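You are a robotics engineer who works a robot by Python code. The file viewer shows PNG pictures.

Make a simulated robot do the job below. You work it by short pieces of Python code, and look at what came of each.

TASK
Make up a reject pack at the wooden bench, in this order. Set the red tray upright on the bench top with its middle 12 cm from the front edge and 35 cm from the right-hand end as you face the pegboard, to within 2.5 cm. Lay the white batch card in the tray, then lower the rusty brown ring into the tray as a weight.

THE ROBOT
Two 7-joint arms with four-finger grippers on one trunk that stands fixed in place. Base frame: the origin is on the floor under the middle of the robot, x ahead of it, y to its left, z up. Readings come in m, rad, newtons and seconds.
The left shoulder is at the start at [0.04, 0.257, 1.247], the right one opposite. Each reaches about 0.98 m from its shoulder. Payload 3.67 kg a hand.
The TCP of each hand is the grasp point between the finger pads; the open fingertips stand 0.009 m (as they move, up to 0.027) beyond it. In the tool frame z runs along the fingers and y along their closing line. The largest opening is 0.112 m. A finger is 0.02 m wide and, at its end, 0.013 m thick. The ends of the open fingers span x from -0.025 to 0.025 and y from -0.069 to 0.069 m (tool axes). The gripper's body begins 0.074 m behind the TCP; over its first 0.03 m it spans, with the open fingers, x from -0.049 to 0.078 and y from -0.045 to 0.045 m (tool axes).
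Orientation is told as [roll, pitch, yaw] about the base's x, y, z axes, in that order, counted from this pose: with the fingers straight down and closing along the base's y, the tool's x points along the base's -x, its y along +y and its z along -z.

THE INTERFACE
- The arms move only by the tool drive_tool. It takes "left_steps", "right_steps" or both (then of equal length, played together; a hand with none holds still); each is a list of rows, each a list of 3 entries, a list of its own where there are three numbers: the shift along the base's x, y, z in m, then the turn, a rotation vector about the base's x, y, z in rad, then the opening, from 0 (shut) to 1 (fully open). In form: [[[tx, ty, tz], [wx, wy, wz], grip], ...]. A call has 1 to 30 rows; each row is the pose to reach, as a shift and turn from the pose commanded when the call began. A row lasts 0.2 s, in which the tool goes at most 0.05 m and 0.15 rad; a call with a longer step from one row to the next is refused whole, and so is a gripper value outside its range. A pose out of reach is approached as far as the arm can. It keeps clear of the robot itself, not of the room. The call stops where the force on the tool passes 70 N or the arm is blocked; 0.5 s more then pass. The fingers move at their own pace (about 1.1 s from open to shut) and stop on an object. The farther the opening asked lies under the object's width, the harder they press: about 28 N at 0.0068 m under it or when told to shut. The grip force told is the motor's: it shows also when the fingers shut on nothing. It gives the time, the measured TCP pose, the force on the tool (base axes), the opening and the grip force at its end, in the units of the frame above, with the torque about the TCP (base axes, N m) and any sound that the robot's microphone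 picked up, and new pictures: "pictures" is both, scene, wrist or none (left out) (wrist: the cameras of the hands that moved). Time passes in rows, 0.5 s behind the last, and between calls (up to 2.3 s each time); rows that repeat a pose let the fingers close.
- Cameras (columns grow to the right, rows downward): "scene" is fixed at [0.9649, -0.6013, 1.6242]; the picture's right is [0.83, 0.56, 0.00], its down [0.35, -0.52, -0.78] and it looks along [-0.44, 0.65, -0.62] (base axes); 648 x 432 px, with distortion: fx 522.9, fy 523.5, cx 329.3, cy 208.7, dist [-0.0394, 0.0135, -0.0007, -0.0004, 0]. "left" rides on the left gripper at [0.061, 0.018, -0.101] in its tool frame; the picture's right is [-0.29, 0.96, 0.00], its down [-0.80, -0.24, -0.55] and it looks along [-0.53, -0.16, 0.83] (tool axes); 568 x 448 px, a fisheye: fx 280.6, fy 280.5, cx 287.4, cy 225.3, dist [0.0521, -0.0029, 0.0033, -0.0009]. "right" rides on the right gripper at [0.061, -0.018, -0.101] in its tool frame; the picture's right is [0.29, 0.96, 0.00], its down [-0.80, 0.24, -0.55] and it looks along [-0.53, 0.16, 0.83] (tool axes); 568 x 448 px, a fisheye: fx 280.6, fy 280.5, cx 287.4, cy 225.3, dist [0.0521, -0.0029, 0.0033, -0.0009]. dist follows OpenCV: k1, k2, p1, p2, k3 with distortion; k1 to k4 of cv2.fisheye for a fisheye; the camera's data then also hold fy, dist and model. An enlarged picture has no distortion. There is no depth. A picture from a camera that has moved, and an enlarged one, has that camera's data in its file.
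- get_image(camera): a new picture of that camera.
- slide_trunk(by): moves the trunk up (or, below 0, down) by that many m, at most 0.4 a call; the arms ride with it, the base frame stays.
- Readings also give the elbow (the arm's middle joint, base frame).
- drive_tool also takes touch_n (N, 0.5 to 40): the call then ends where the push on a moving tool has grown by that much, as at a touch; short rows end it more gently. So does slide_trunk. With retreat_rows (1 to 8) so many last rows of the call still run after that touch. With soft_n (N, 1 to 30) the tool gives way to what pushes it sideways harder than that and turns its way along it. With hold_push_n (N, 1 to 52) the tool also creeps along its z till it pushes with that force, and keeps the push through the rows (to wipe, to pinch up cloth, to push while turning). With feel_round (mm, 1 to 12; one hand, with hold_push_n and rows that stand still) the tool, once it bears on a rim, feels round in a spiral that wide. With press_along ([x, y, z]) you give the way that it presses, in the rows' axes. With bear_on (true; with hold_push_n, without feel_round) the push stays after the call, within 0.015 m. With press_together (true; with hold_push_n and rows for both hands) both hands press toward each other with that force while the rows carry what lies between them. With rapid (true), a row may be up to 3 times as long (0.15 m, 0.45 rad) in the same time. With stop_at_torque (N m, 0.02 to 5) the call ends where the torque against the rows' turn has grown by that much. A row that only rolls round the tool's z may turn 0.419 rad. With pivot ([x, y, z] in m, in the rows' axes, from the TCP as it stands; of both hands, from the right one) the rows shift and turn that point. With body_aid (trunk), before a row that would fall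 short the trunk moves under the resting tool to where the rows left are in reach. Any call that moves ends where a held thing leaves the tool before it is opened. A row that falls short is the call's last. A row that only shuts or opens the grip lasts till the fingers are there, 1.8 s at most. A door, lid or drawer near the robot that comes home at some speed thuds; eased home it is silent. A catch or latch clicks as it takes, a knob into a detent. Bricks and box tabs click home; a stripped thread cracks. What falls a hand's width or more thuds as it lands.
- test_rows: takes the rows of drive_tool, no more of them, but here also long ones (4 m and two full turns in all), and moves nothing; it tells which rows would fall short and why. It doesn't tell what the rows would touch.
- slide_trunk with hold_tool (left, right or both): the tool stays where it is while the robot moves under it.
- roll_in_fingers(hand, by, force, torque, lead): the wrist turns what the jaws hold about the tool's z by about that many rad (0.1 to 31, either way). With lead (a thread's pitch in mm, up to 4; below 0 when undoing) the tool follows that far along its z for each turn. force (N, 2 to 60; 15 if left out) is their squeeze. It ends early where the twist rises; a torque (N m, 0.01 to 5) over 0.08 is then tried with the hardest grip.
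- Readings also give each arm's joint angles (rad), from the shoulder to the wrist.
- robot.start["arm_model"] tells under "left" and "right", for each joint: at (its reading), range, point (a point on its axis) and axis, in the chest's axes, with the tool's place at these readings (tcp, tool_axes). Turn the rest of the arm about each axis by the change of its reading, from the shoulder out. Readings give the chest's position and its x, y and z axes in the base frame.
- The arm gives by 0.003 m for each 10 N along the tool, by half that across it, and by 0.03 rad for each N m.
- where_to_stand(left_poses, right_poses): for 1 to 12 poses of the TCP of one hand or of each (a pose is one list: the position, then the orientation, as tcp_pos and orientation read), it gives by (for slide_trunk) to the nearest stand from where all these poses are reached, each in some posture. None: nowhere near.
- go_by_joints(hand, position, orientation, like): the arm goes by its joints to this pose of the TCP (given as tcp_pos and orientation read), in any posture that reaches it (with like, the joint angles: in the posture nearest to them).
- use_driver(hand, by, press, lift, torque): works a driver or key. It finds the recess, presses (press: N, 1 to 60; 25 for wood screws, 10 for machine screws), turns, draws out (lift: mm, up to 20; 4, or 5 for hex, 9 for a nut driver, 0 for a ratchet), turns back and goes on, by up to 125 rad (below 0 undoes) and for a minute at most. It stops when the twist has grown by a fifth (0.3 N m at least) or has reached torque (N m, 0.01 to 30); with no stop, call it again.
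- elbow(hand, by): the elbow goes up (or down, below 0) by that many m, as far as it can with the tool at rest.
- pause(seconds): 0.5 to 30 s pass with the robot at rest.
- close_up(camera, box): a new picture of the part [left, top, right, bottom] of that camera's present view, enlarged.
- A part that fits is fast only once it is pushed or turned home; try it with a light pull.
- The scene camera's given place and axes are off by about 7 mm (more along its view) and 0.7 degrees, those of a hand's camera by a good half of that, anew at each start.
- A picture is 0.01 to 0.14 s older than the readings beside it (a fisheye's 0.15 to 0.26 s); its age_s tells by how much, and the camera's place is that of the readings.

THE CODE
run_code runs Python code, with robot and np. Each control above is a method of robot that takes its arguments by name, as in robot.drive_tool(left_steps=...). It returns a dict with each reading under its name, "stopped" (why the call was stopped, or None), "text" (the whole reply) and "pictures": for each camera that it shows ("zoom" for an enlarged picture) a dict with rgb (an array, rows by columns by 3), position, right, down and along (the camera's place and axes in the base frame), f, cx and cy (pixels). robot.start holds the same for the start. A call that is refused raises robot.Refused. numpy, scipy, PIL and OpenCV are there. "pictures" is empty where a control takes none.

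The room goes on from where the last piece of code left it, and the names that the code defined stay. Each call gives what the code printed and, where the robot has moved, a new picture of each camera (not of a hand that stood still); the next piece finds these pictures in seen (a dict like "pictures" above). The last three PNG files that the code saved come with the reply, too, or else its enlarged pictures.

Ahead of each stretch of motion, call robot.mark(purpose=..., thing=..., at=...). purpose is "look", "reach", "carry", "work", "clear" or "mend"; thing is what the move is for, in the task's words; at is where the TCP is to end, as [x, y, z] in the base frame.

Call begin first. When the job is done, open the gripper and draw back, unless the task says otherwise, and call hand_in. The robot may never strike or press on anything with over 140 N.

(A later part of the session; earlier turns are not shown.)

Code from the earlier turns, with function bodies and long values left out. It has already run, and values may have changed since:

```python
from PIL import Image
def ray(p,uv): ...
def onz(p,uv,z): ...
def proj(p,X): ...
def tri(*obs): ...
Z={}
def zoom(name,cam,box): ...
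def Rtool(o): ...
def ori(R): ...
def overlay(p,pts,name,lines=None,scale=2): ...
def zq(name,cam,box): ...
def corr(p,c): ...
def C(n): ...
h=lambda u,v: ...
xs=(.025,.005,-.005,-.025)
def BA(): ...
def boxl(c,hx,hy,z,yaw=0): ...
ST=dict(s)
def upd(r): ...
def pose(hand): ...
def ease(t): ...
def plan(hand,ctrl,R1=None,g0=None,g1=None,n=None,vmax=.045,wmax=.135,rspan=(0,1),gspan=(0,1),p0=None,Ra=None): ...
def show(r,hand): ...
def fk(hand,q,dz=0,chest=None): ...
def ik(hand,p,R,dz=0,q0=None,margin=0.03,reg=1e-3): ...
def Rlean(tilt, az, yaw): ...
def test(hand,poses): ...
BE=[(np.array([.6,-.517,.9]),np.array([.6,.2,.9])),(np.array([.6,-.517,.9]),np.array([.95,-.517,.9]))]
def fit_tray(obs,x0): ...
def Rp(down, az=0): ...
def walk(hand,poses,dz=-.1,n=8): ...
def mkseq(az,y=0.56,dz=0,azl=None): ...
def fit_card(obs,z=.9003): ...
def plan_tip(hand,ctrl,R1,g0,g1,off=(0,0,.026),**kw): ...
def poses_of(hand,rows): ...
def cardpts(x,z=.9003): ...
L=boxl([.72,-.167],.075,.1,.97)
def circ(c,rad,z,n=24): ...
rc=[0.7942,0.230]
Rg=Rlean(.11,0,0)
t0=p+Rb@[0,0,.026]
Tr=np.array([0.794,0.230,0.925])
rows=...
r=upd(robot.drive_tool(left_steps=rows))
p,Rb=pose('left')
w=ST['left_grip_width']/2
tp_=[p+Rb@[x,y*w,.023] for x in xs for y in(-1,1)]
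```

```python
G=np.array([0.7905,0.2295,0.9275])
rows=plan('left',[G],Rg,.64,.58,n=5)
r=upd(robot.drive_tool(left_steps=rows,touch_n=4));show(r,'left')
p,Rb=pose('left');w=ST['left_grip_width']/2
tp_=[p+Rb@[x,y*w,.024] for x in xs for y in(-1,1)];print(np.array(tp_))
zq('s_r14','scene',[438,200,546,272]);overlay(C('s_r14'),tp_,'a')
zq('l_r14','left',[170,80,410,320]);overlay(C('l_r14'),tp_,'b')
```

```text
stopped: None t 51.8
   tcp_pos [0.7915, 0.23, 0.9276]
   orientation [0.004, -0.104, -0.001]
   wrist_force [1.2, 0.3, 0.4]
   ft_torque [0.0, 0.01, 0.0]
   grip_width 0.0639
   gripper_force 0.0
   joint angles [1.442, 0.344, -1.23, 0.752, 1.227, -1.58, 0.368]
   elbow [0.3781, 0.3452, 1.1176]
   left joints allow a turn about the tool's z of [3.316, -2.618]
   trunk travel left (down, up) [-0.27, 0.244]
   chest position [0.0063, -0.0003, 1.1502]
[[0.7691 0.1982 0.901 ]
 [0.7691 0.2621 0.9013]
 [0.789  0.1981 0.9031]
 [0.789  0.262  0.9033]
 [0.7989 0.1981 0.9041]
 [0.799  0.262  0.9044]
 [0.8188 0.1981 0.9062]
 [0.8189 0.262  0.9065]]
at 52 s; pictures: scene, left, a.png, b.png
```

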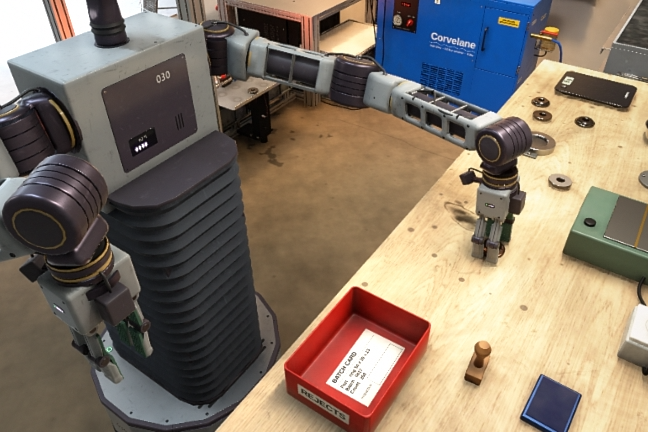

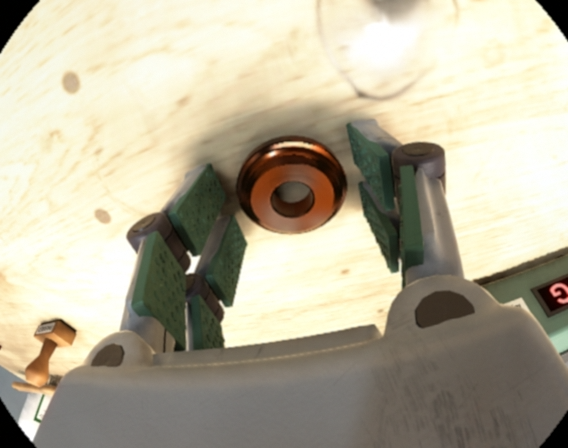

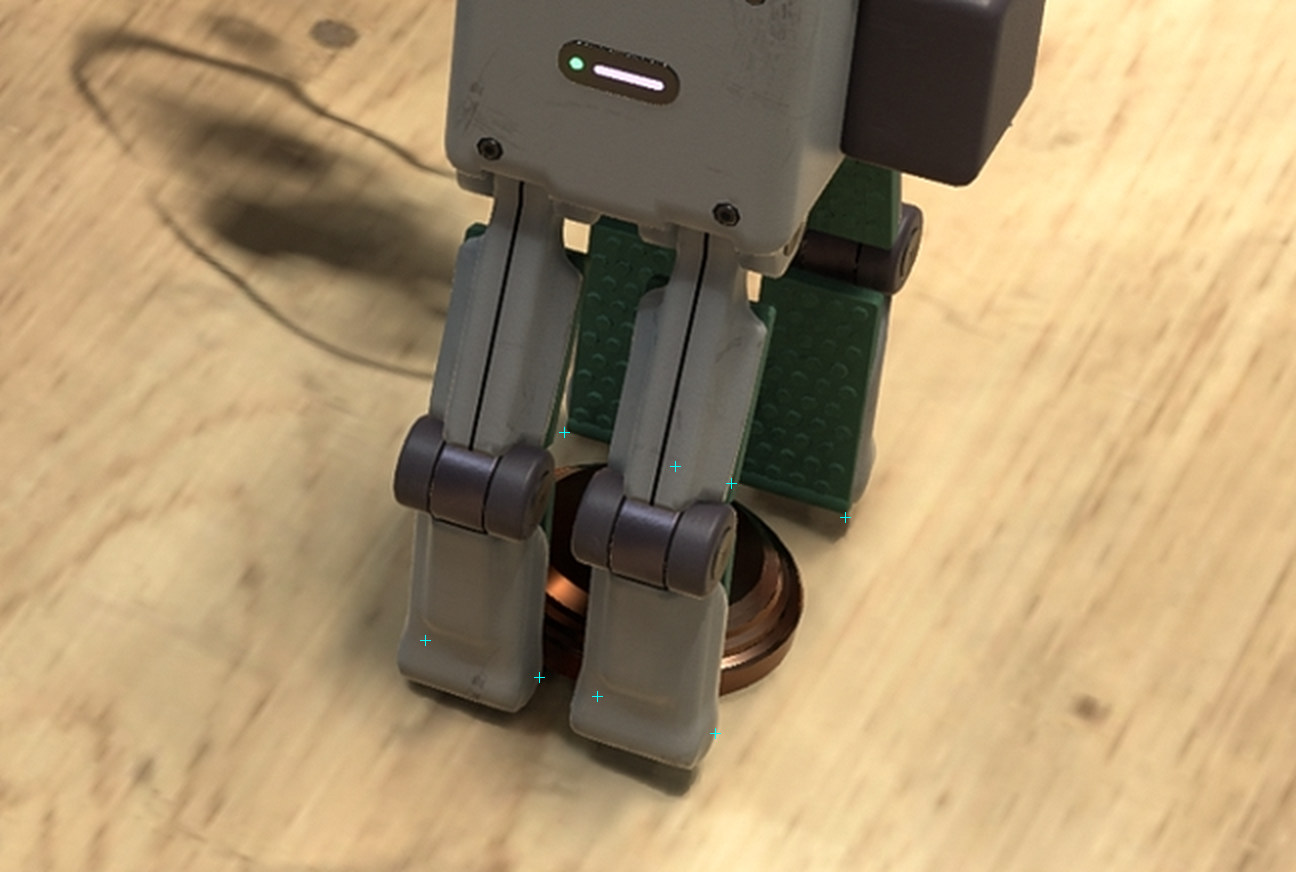

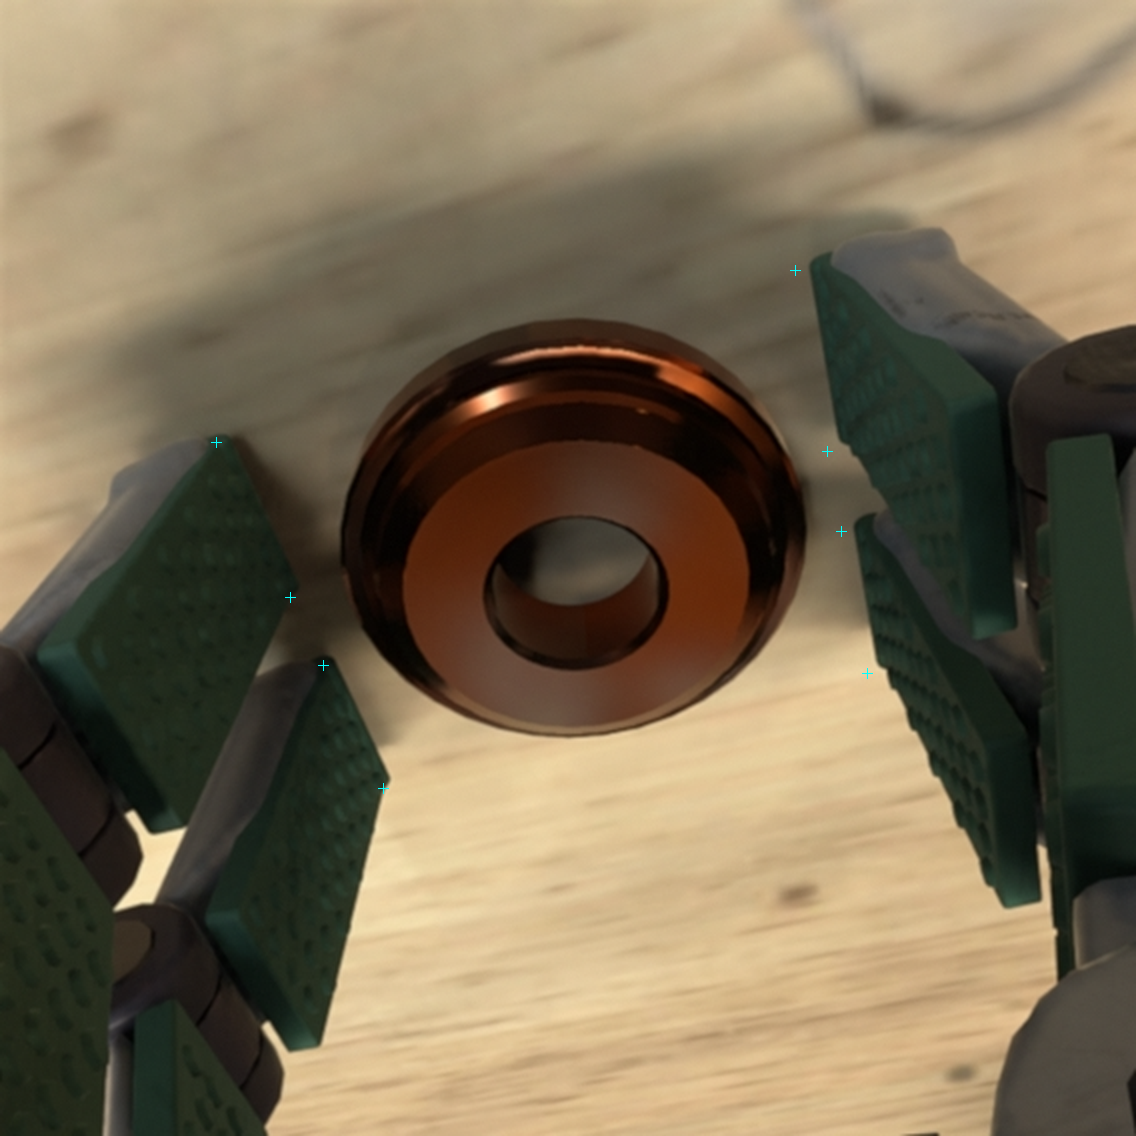

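```python
r=upd(robot.drive_tool(left_steps=[[[0,0,0],[0,0,0],0.4]]));show(r,'left')
p,Rb=pose('left');PG,RG=p.copy(),Rb.copy()
zq('s_r15','scene',[438,200,546,272]);overlay(C('s_r15'),None,'a')
zq('l_r15','left',[170,80,410,320]);overlay(C('l_r15'),None,'b')
```

```text
stopped: None t 52.4
   tcp_pos [0.7925, 0.2293, 0.9295]
   orientation [0.002, -0.104, -0.001]
   wrist_force [-0.3, -2.3, 3.3]
   ft_torque [-0.06, 0.04, -0.02]
   grip_width 0.0521
   gripper_force 19.0
   joint angles [1.443, 0.34, -1.229, 0.747, 1.229, -1.581, 0.367]
   elbow [0.3764, 0.3458, 1.1186]
   left joints allow a turn about the tool's z of [3.316, -2.618]
   trunk travel left (down, up) [-0.27, 0.244]
   chest position [0.0058, -0.0006, 1.1502]
at 52 s; pictures: scene, left, a.png, b.png
```

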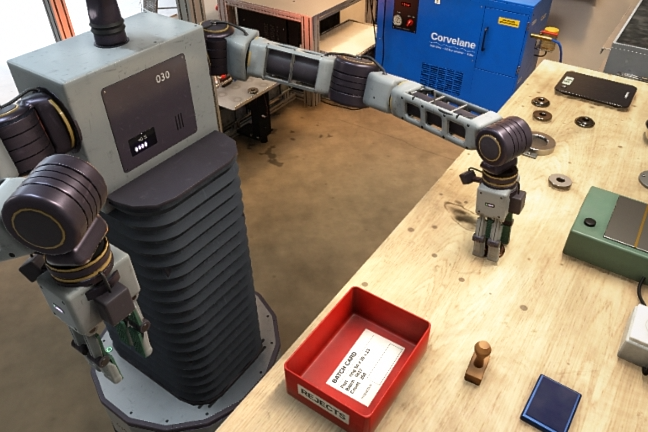

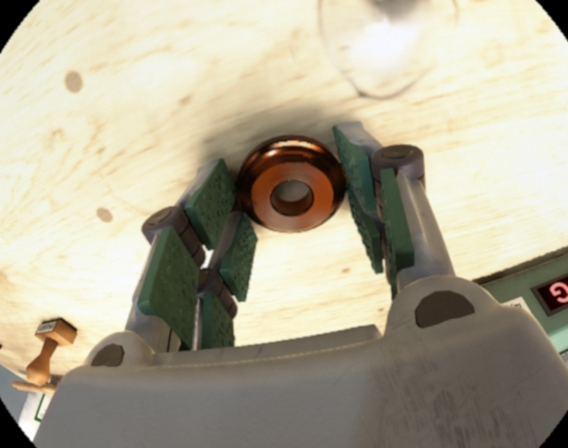

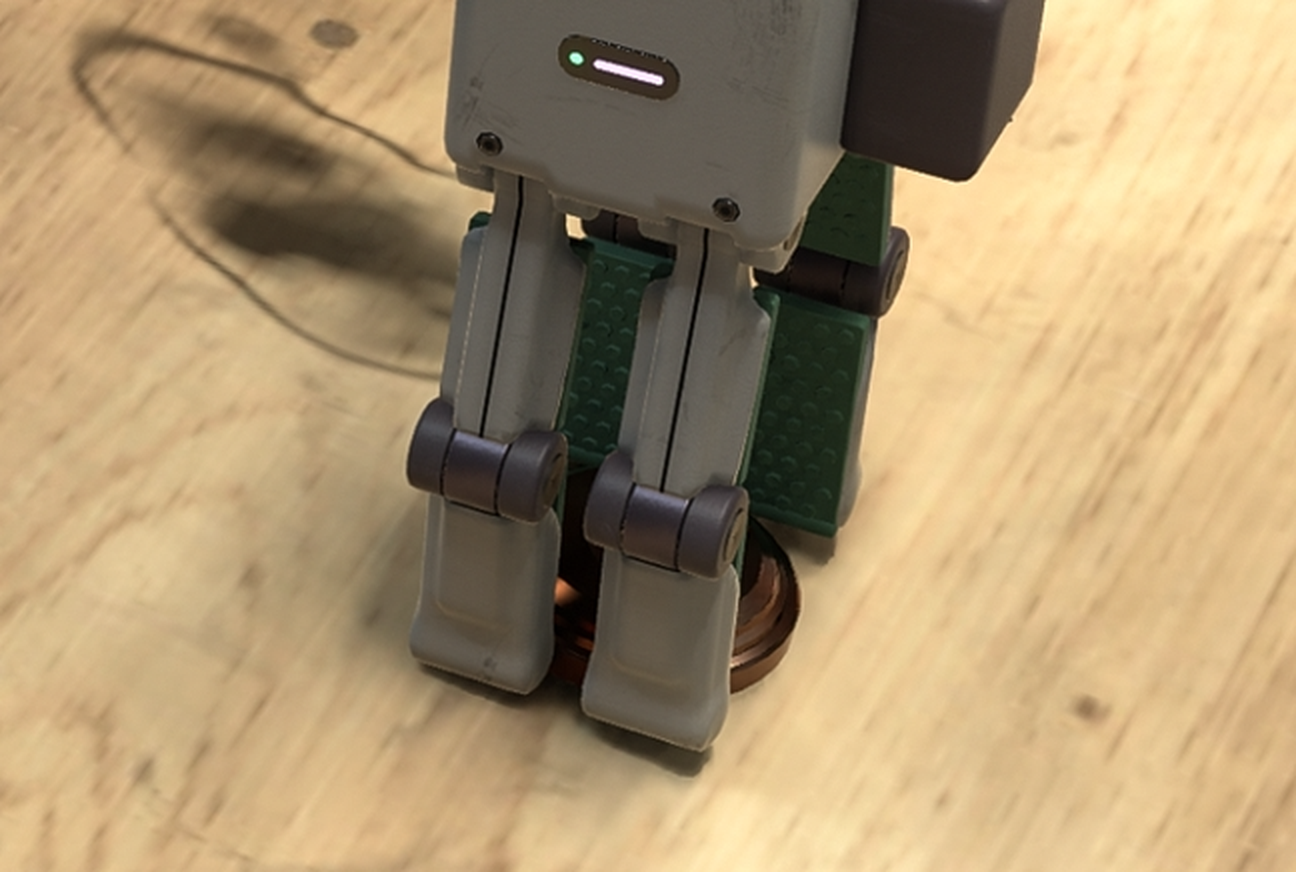

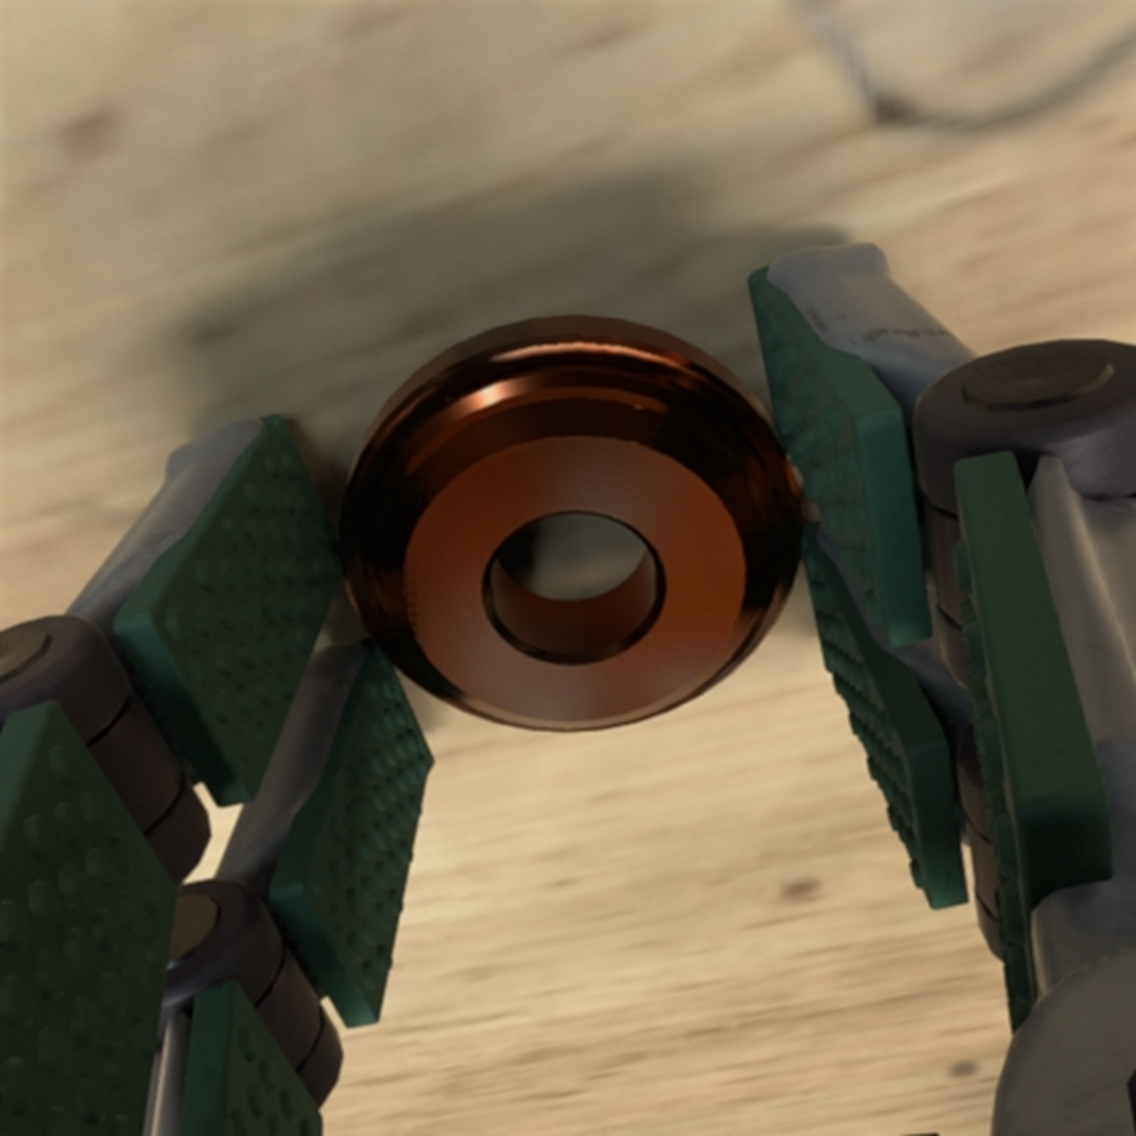

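```python
RO=RG.T@(np.array([0.7945,0.2295,0.9005])-PG);print(RO)
Rd=Rlean(.18,-.5,-.5);D=np.array([0.722,-0.140,0.907])
robot.mark(purpose='carry',thing='rusty brown ring',at=(D-Rd@RO).tolist())
rows=plan('left',[PG+[-.002,0,.025]],None,.38,.38,n=3)
r=upd(robot.drive_tool(left_steps=rows));show(r,'left')
zq('l_r16','left',[170,80,410,320]);overlay(C('l_r16'),None,'b')
zq('s_r16','scene',[438,200,546,272]);overlay(C('s_r16'),None,'a')
p,Rb=pose('left');t0=p+Rb@RO
rows=plan_tip('left',[t0+[-.01,-.02,.08],(0.745,0.03,1.03),D+[-.012,0.0,.15],D+[-.004,0,.11],D+[0,0,.012]],Rd,.38,.38,off=RO,n=24,rspan=(0,.65))
print(robot.test_rows(left_steps=rows)['text'])
q=None
for a,b,g in poses_of('left',rows):
    c=np.array([a+b@[x,y*.04,.026] for x in(-.025,.025) for y in(-1,1)]);q,e=ik('left',a,b,-.097,q)
    print(a+b@RO,'ymin/max',c[:,1].min().round(3),c[:,1].max().round(3),q[[1,3]],round(e,4))
```

```text
[0.001  0.0001 0.0291]
stopped: None t 53.4
   tcp_pos [0.7887, 0.2311, 0.953]
   orientation [0.004, -0.102, -0.001]
   wrist_force [-0.1, -0.3, -1.0]
   ft_torque [0.02, 0.01, 0.0]
   grip_width 0.0521
   gripper_force 27.1
   joint angles [1.489, 0.36, -1.265, 0.773, 1.276, -1.606, 0.38]
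   elbow [0.3807, 0.3482, 1.1324]
   left joints allow a turn about the tool's z of [3.316, -2.618]
   trunk travel left (down, up) [-0.27, 0.244]
   chest position [0.0058, -0.0013, 1.148]
every row is in reach
[0.7904 0.2308 0.926 ] ymin/max 0.191 0.271 [0.3265 0.7118] 0.0
[0.7895 0.2287 0.9317] ymin/max 0.188 0.269 [0.3298 0.7229] 0.0
[0.788  0.224  0.9406] ymin/max 0.183 0.265 [0.3334 0.7412] 0.0
[0.7855 0.2153 0.9513] ymin/max 0.173 0.257 [0.335  0.7653] 0.0
[0.7822 0.2023 0.9627] ymin/max 0.159 0.245 [0.3323 0.7929] 0.0
[0.7781 0.1851 0.9738] ymin/max 0.141 0.228 [0.3241 0.8206] 0.0
[0.7734 0.1642 0.9842] ymin/max 0.12 0.208 [0.3093 0.8457] 0.0
[0.7682 0.1402 0.9938] ymin/max 0.095 0.185 [0.2873 0.8654] 0.0
[0.7626 0.1137 1.0023] ymin/max 0.068 0.159 [0.2577 0.8777] 0.0
[0.7567 0.0852 1.0098] ymin/max 0.039 0.131 [0.2206 0.8807] 0.0
[0.7507 0.0554 1.0162] ymin/max 0.009 0.101 [0.1761 0.873 ] 0.0
[0.7447 0.0247 1.0212] ymin/max -0.022 0.071 [0.1244 0.8534] 0.0
[ 0.7388 -0.0061  1.0246] ymin/max -0.053 0.04 [0.066 0.821] 0.0
[ 0.7331 -0.0367  1.026 ] ymin/max -0.084 0.01 [0.0013 0.7747] 0.0
[ 0.728  -0.0662  1.0247] ymin/max -0.113 -0.02 [-0.0691  0.7138] 0.0
[ 0.7236 -0.0937  1.0192] ymin/max -0.141 -0.047 [-0.1437  0.6386] 0.0
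[ 0.7205 -0.1169  1.0074] ymin/max -0.164 -0.07 [-0.2138  0.5595] 0.0
[ 0.7194 -0.1315  0.9889] ymin/max -0.179 -0.085 [-0.261   0.5034] 0.0
[ 0.7198 -0.1375  0.9689] ymin/max -0.185 -0.091 [-0.2792  0.4821] 0.0
[ 0.7205 -0.1394  0.9514] ymin/max -0.187 -0.093 [-0.2837  0.4773] 0.0
[ 0.7212 -0.1399  0.9374] ymin/max -0.187 -0.093 [-0.2843  0.4764] 0.0
[ 0.7216 -0.14    0.9273] ymin/max -0.187 -0.093 [-0.2845  0.4754] 0.0
[ 0.7219 -0.14    0.9211] ymin/max -0.187 -0.093 [-0.2848  0.4743] 0.0
[ 0.722 -0.14   0.919] ymin/max -0.187 -0.093 [-0.2849  0.4739] 0.0
at 53 s; pictures: scene, left, b.png, a.png
```

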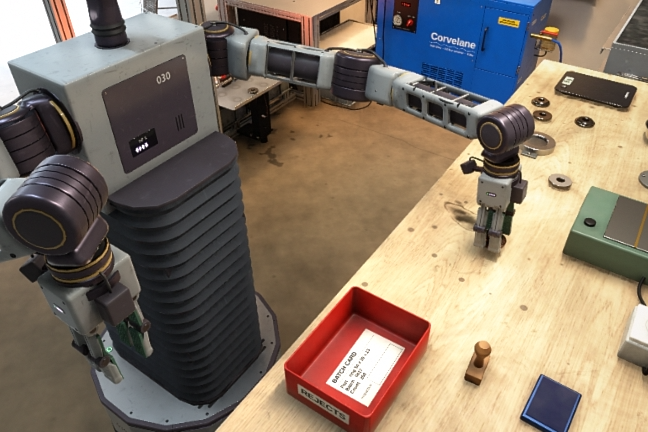

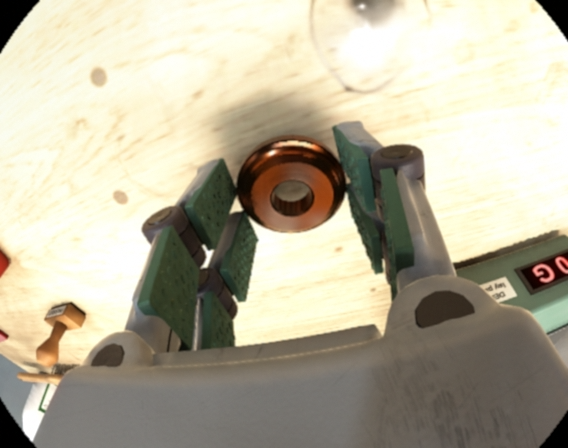

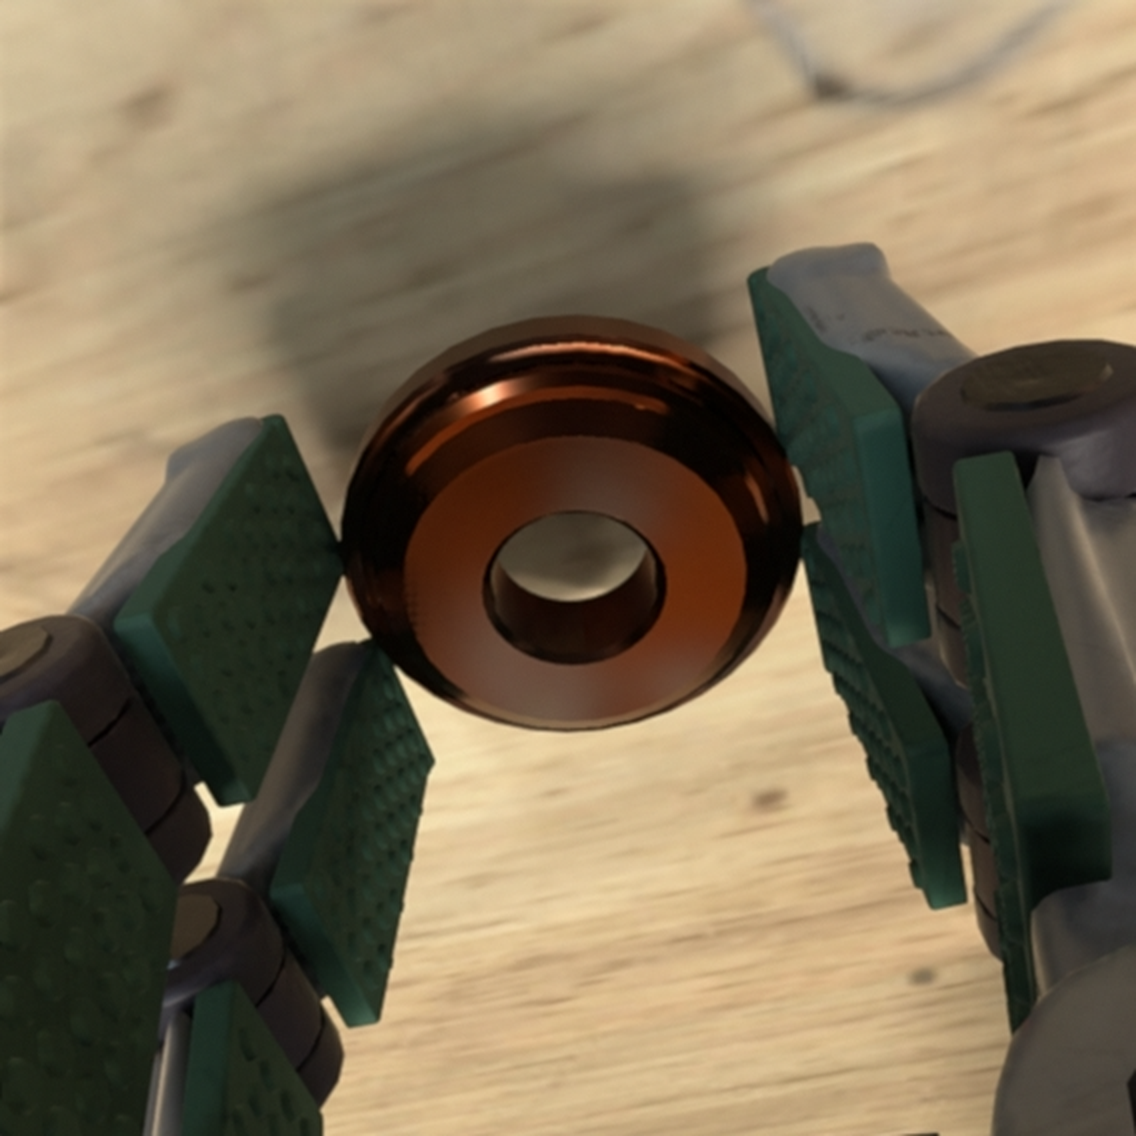

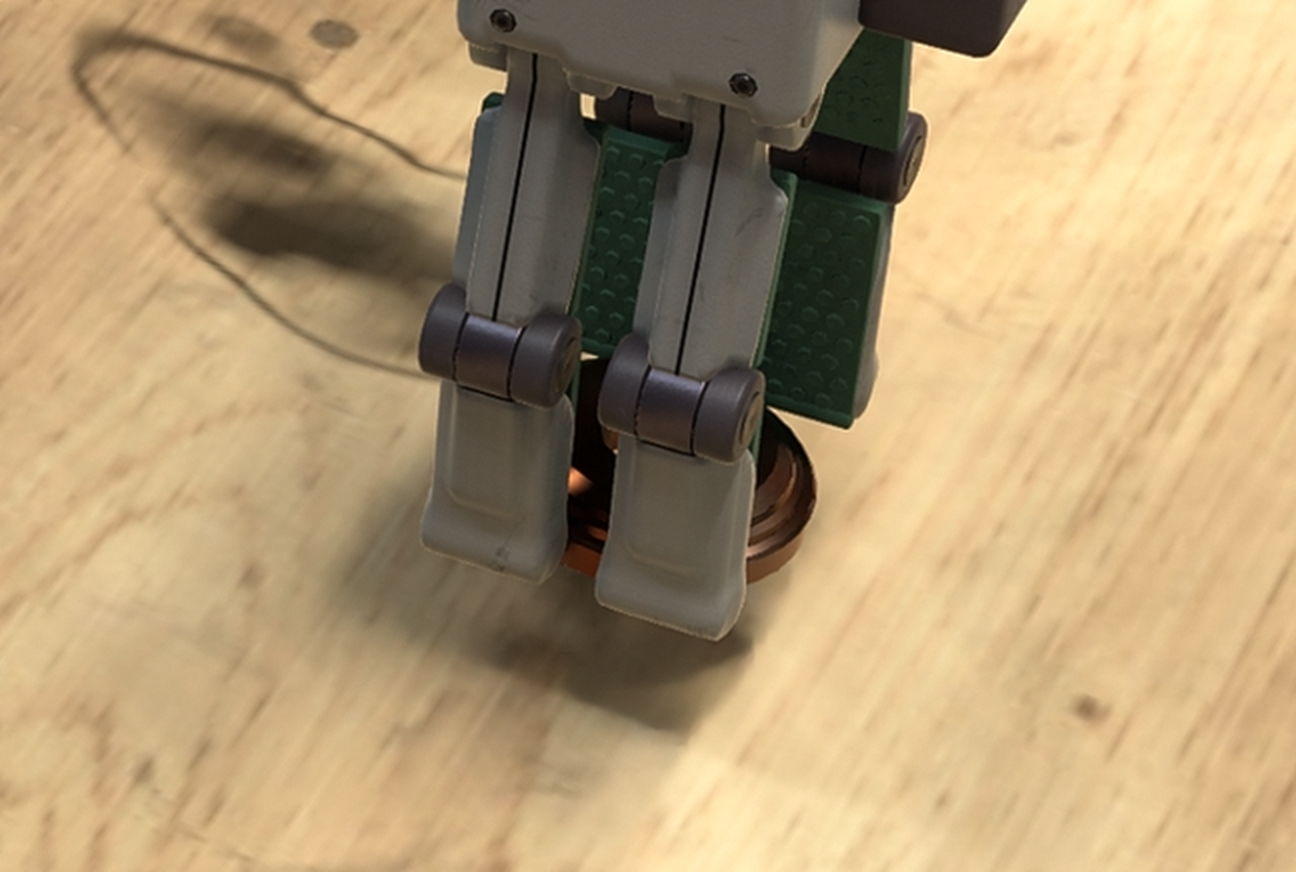

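```python
rows=plan_tip('left',[t0+[-.01,-.03,.07],(0.745,0.03,1.025),D+[-.006,0.0,.125],D+[-.003,0,.08]],Rd,.38,.38,off=RO,n=18,rspan=(0,.8))
print(robot.test_rows(left_steps=rows)['text'])
print(np.array([a+b@RO for a,b,g in poses_of('left',rows)])[8:])
r=upd(robot.drive_tool(left_steps=rows));show(r,'left')
zq('s_r17','scene',[250,275,475,425]);overlay(C('s_r17'),None,'a',L+circ(D,.027,.904))
Z['l_r17']=robot.get_image(camera='left')['pictures']['left'];overlay(C('l_r17'),None,'b',L+circ(D,.027,.904))
```

```text
every row is in reach
[[ 0.7518  0.0527  1.0073]
 [ 0.7451  0.0177  1.0121]
 [ 0.7388 -0.0165  1.015 ]
 [ 0.733  -0.0486  1.016 ]
 [ 0.7279 -0.0778  1.0149]
 [ 0.7238 -0.1027  1.0117]
 [ 0.7207 -0.1224  1.0061]
 [ 0.7191 -0.1352  0.9982]
 [ 0.7188 -0.1397  0.9901]
 [ 0.719  -0.14    0.987 ]]
stopped: None t 58.0
   tcp_pos [0.714, -0.1398, 1.0151]
   orientation [0.0, -0.188, -0.501]
   wrist_force [0.0, 0.2, -2.5]
   ft_torque [0.02, 0.04, -0.03]
   grip_width 0.0521
   gripper_force 27.7
   joint angles [1.597, -0.244, -1.248, 0.569, 1.26, -1.576, 0.29]
   elbow [0.3722, 0.1437, 1.1661]
   left joints allow a turn about the tool's z of [3.142, -2.793]
   trunk travel left (down, up) [-0.27, 0.244]
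   chest position [0.006, -0.0032, 1.1494]
at 58 s; pictures: scene, left, a.png, b.png
```

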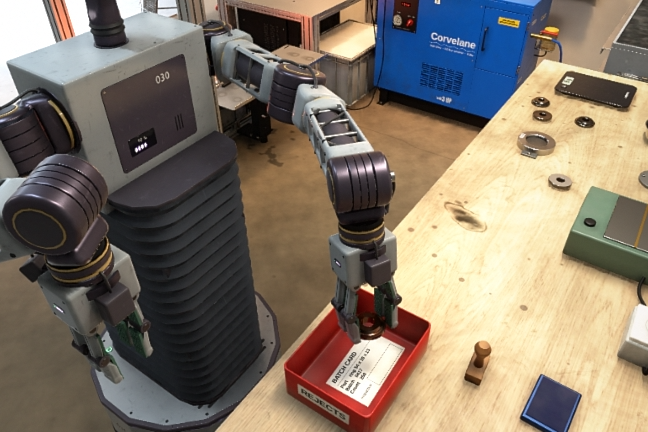

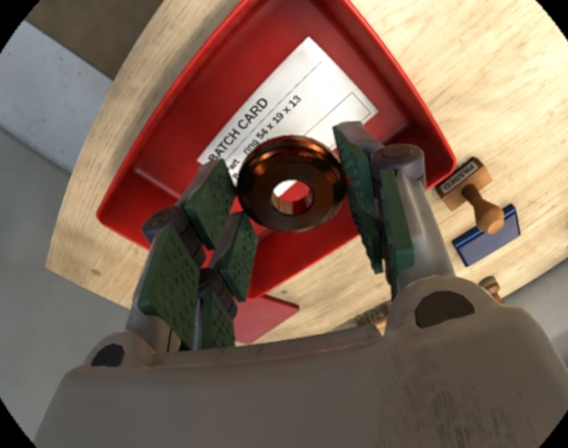

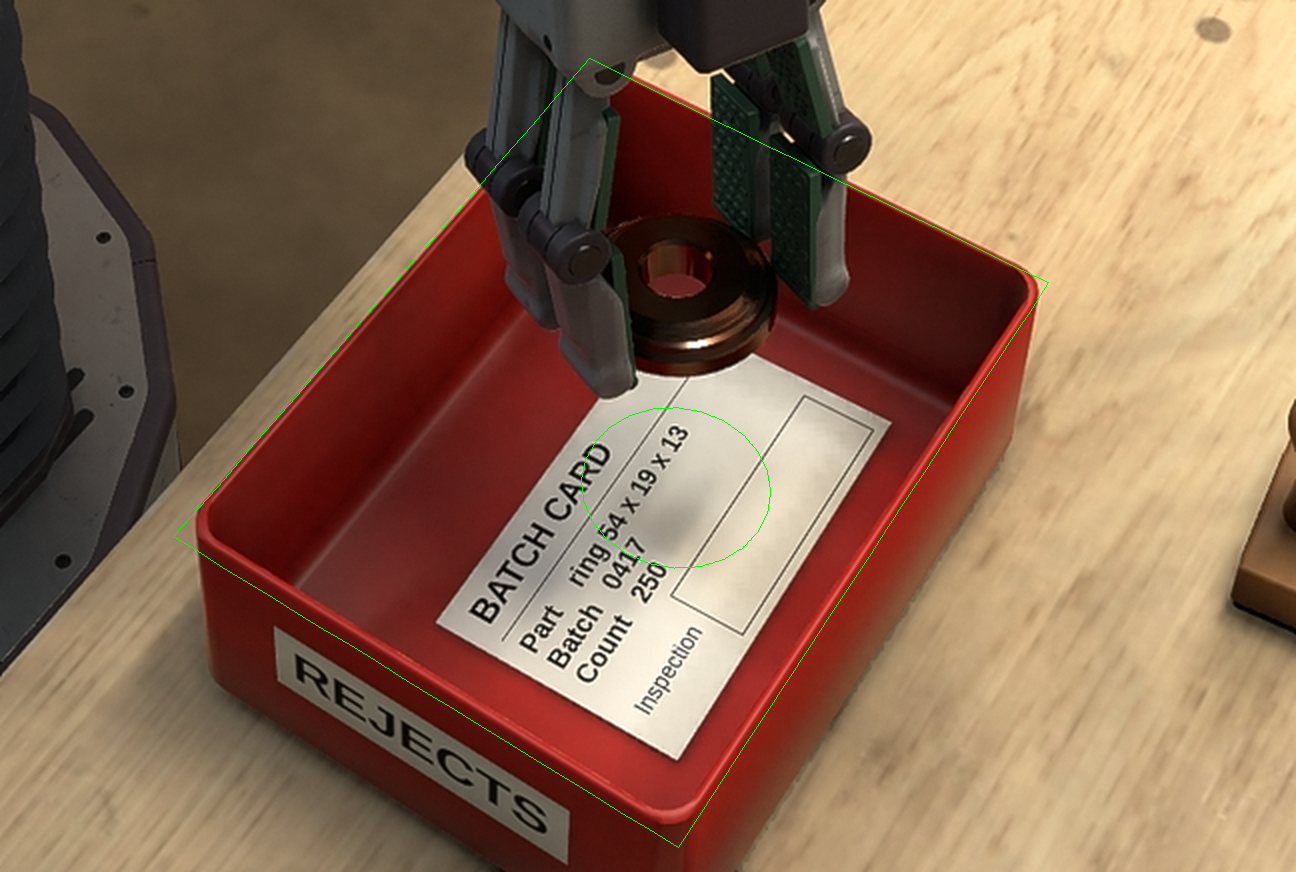

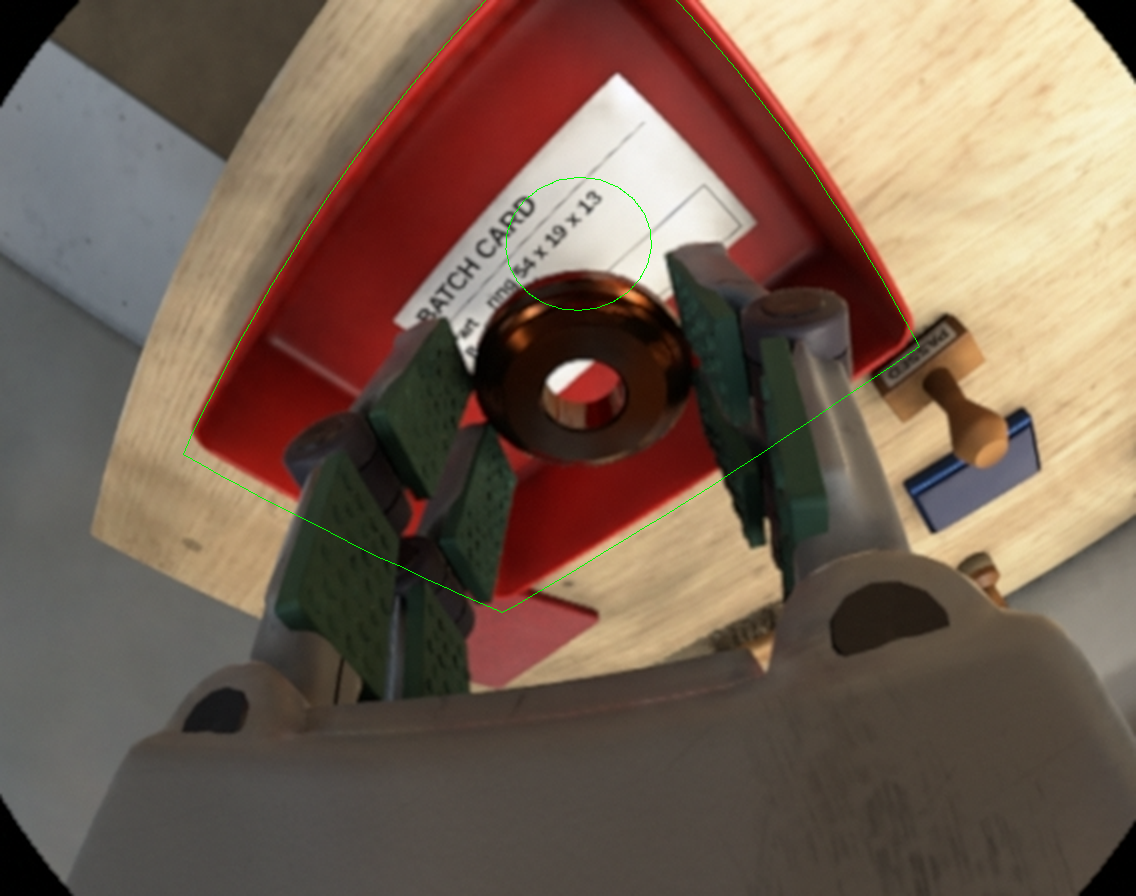

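```python
rows=plan_tip('left',[D+[0,0,.007]],Rd,.38,.38,off=RO,n=6)
t=robot.test_rows(left_steps=rows)['text'];print(t)
if t.startswith('every'):
    r=upd(robot.drive_tool(left_steps=rows));show(r,'left')
    if r['stopped'] is None:
        r=upd(robot.drive_tool(left_steps=[[[0,0,-0.002*(i+1)],[0,0,0],.38] for i in range(7)],touch_n=3));show(r,'left')
p,Rb=pose('left');print(p+Rb@RO)
zq('s_r18','scene',[285,300,450,410]);overlay(C('s_r18'),None,'a')
zq('l_r18','left',[170,80,410,320]);overlay(C('l_r18'),None,'b')
```

```text
every row is in reach
stopped: None t 59.5
   tcp_pos [0.7192, -0.1384, 0.9435]
   orientation [-0.001, -0.181, -0.5]
   wrist_force [-0.8, 0.0, -1.8]
   ft_torque [0.04, 0.02, 0.04]
   grip_width 0.0521
   gripper_force 27.5
   joint angles [1.491, -0.234, -1.271, 0.585, 1.206, -1.497, 0.288]
   elbow [0.3748, 0.1436, 1.1334]
   left joints allow a turn about the tool's z of [3.142, -2.793]
   trunk travel left (down, up) [-0.27, 0.244]
   chest position [0.006, -0.0033, 1.1494]
stopped: stopped in row 7 (left hand): the force on the tool changed by as much as was asked; the commanded pose now lies on the row's line, as far along as the tool got t 61.3
   tcp_pos [0.7206, -0.1378, 0.9345]
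   orientation [-0.001, -0.181, -0.5]
   wrist_force [0.5, -0.6, -0.7]
   ft_torque [0.03, 0.04, 0.02]
   grip_width 0.0521
   gripper_force 27.2
   joint angles [1.478, -0.236, -1.271, 0.578, 1.199, -1.489, 0.283]
   elbow [0.3744, 0.1436, 1.1274]
   left joints allow a turn about the tool's z of [3.142, -2.793]
   trunk travel left (down, up) [-0.271, 0.243]
   chest position [0.0059, -0.0033, 1.1494]
   stopped in row 7 (left hand) the force on the tool changed by as much as was asked; the commanded pose now lies on the row's line, as far along as the tool got
[ 0.7244 -0.1397  0.9057]
at 61 s; pictures: scene, left, a.png, b.png
```

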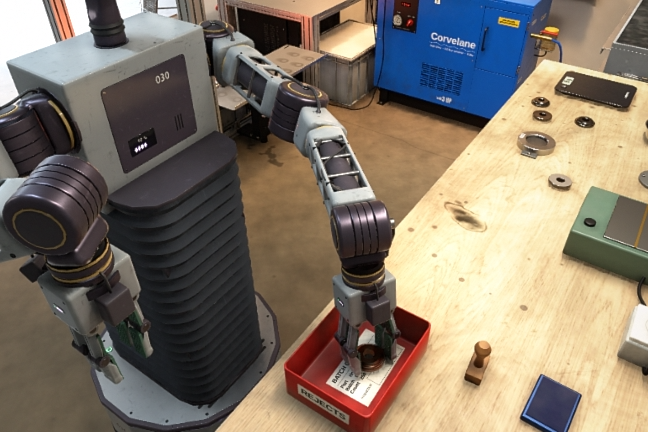

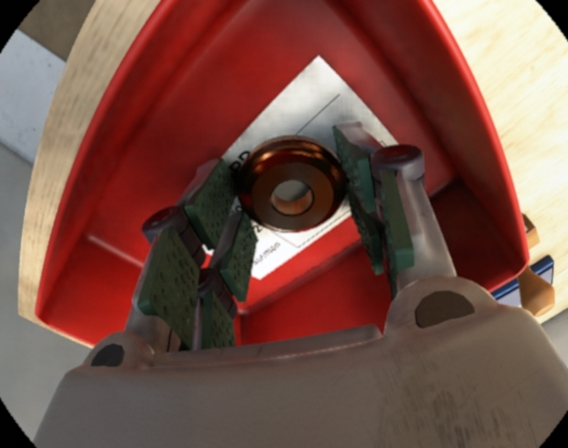

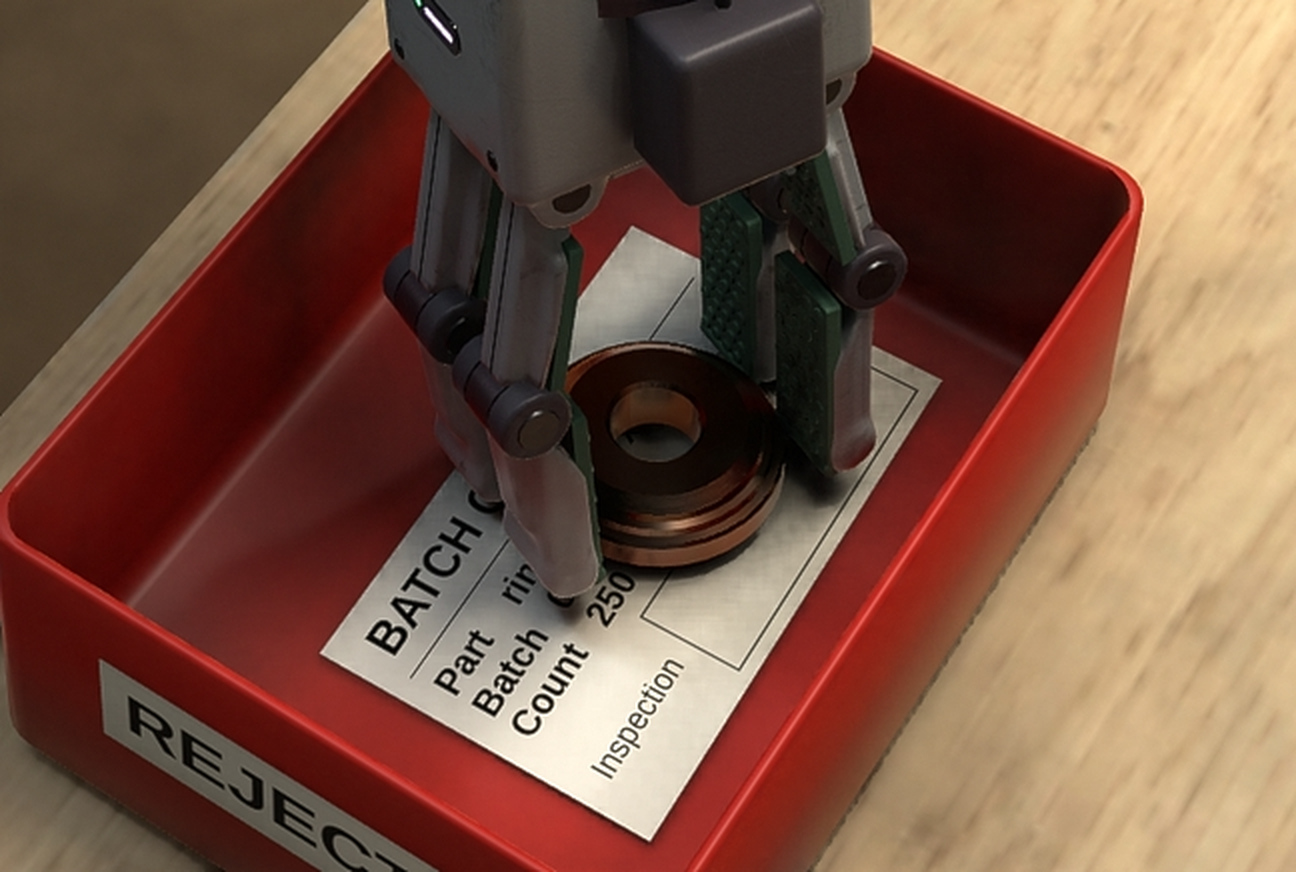

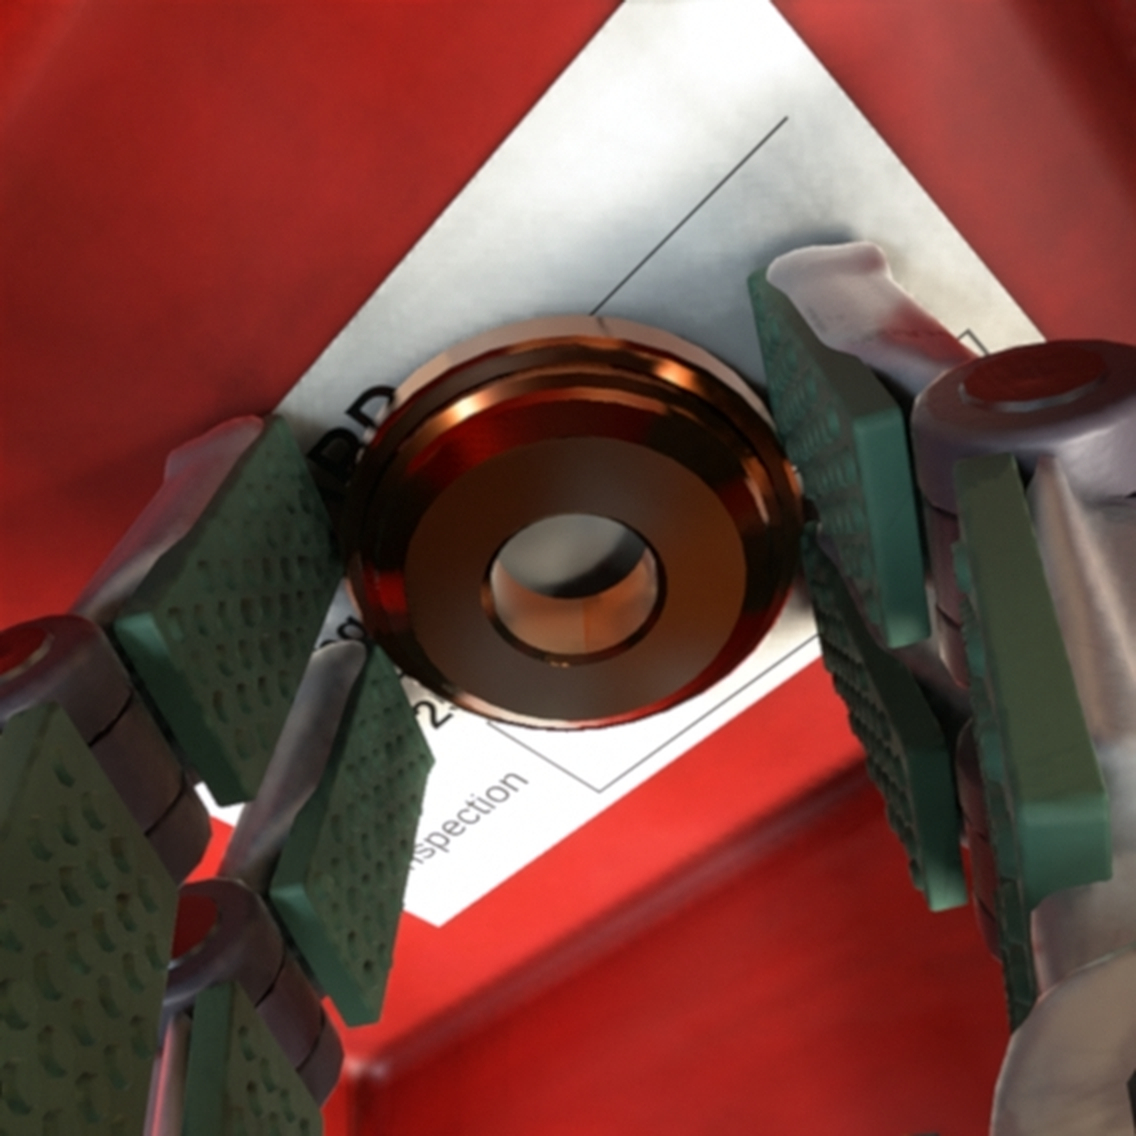

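```python
p,Rb=pose('left');G=np.array([0.57,0.02,1.11])
rows=plan('left',[p+[-.004,0,.11],p+[-.01,0,.17],G+[.05,-.06,0],G],Rlean(.1,-.3,-.3),.56,1,n=13,rspan=(.4,1),gspan=(.5,1))
t=robot.test_rows(left_steps=rows)['text'];print(t);print(np.array([x[0] for x in rows])[:7])
if t.startswith('every'):
    robot.mark(purpose='clear',thing='rusty brown ring',at=G.tolist())
    r=upd(robot.drive_tool(left_steps=[[[0,0,0],[0,0,0],.56]]+rows));show(r,'left')
zq('s_end','scene',[250,275,475,425]);overlay(C('s_end'),None,'a',L+BE)
Z['s_e']=robot.get_image(camera='scene')['pictures']['scene']
d=np.abs(Z['s_e']['rgb'].astype(int)-Z['s_0']['rgb'].astype(int)).clip(0,255).astype(np.uint8);Image.fromarray(d).resize((1296,864)).save('c.png')
zq('l_end','left',[20,60,330,340]);overlay(C('l_end'),None,'b',L+BE)
```

```text
every row is in reach
[[-0.0002  0.      0.0048]
 [-0.0008  0.      0.0191]
 [-0.0021  0.0004  0.0419]
 [-0.0053  0.0023  0.0717]
 [-0.0134  0.0089  0.1057]
 [-0.0302  0.0251  0.1366]
 [-0.0542  0.0499  0.1568]]
stopped: None t 65.5
   tcp_pos [0.5686, 0.0201, 1.1101]
   orientation [-0.004, -0.093, -0.307]
   wrist_force [0.0, 0.7, 0.9]
   ft_torque [-0.01, -0.03, -0.04]
   grip_width 0.1121
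   gripper_force 0.0
   joint angles [1.721, 0.408, -1.321, 1.553, 1.634, -1.815, 0.857]
   elbow [0.3698, 0.368, 1.2085]
   left joints allow a turn about the tool's z of [3.84, -2.094]
   trunk travel left (down, up) [-0.271, 0.243]
   chest position [0.0047, -0.0022, 1.1492]
at 66 s; pictures: scene, left, a.png, c.png, b.png
```

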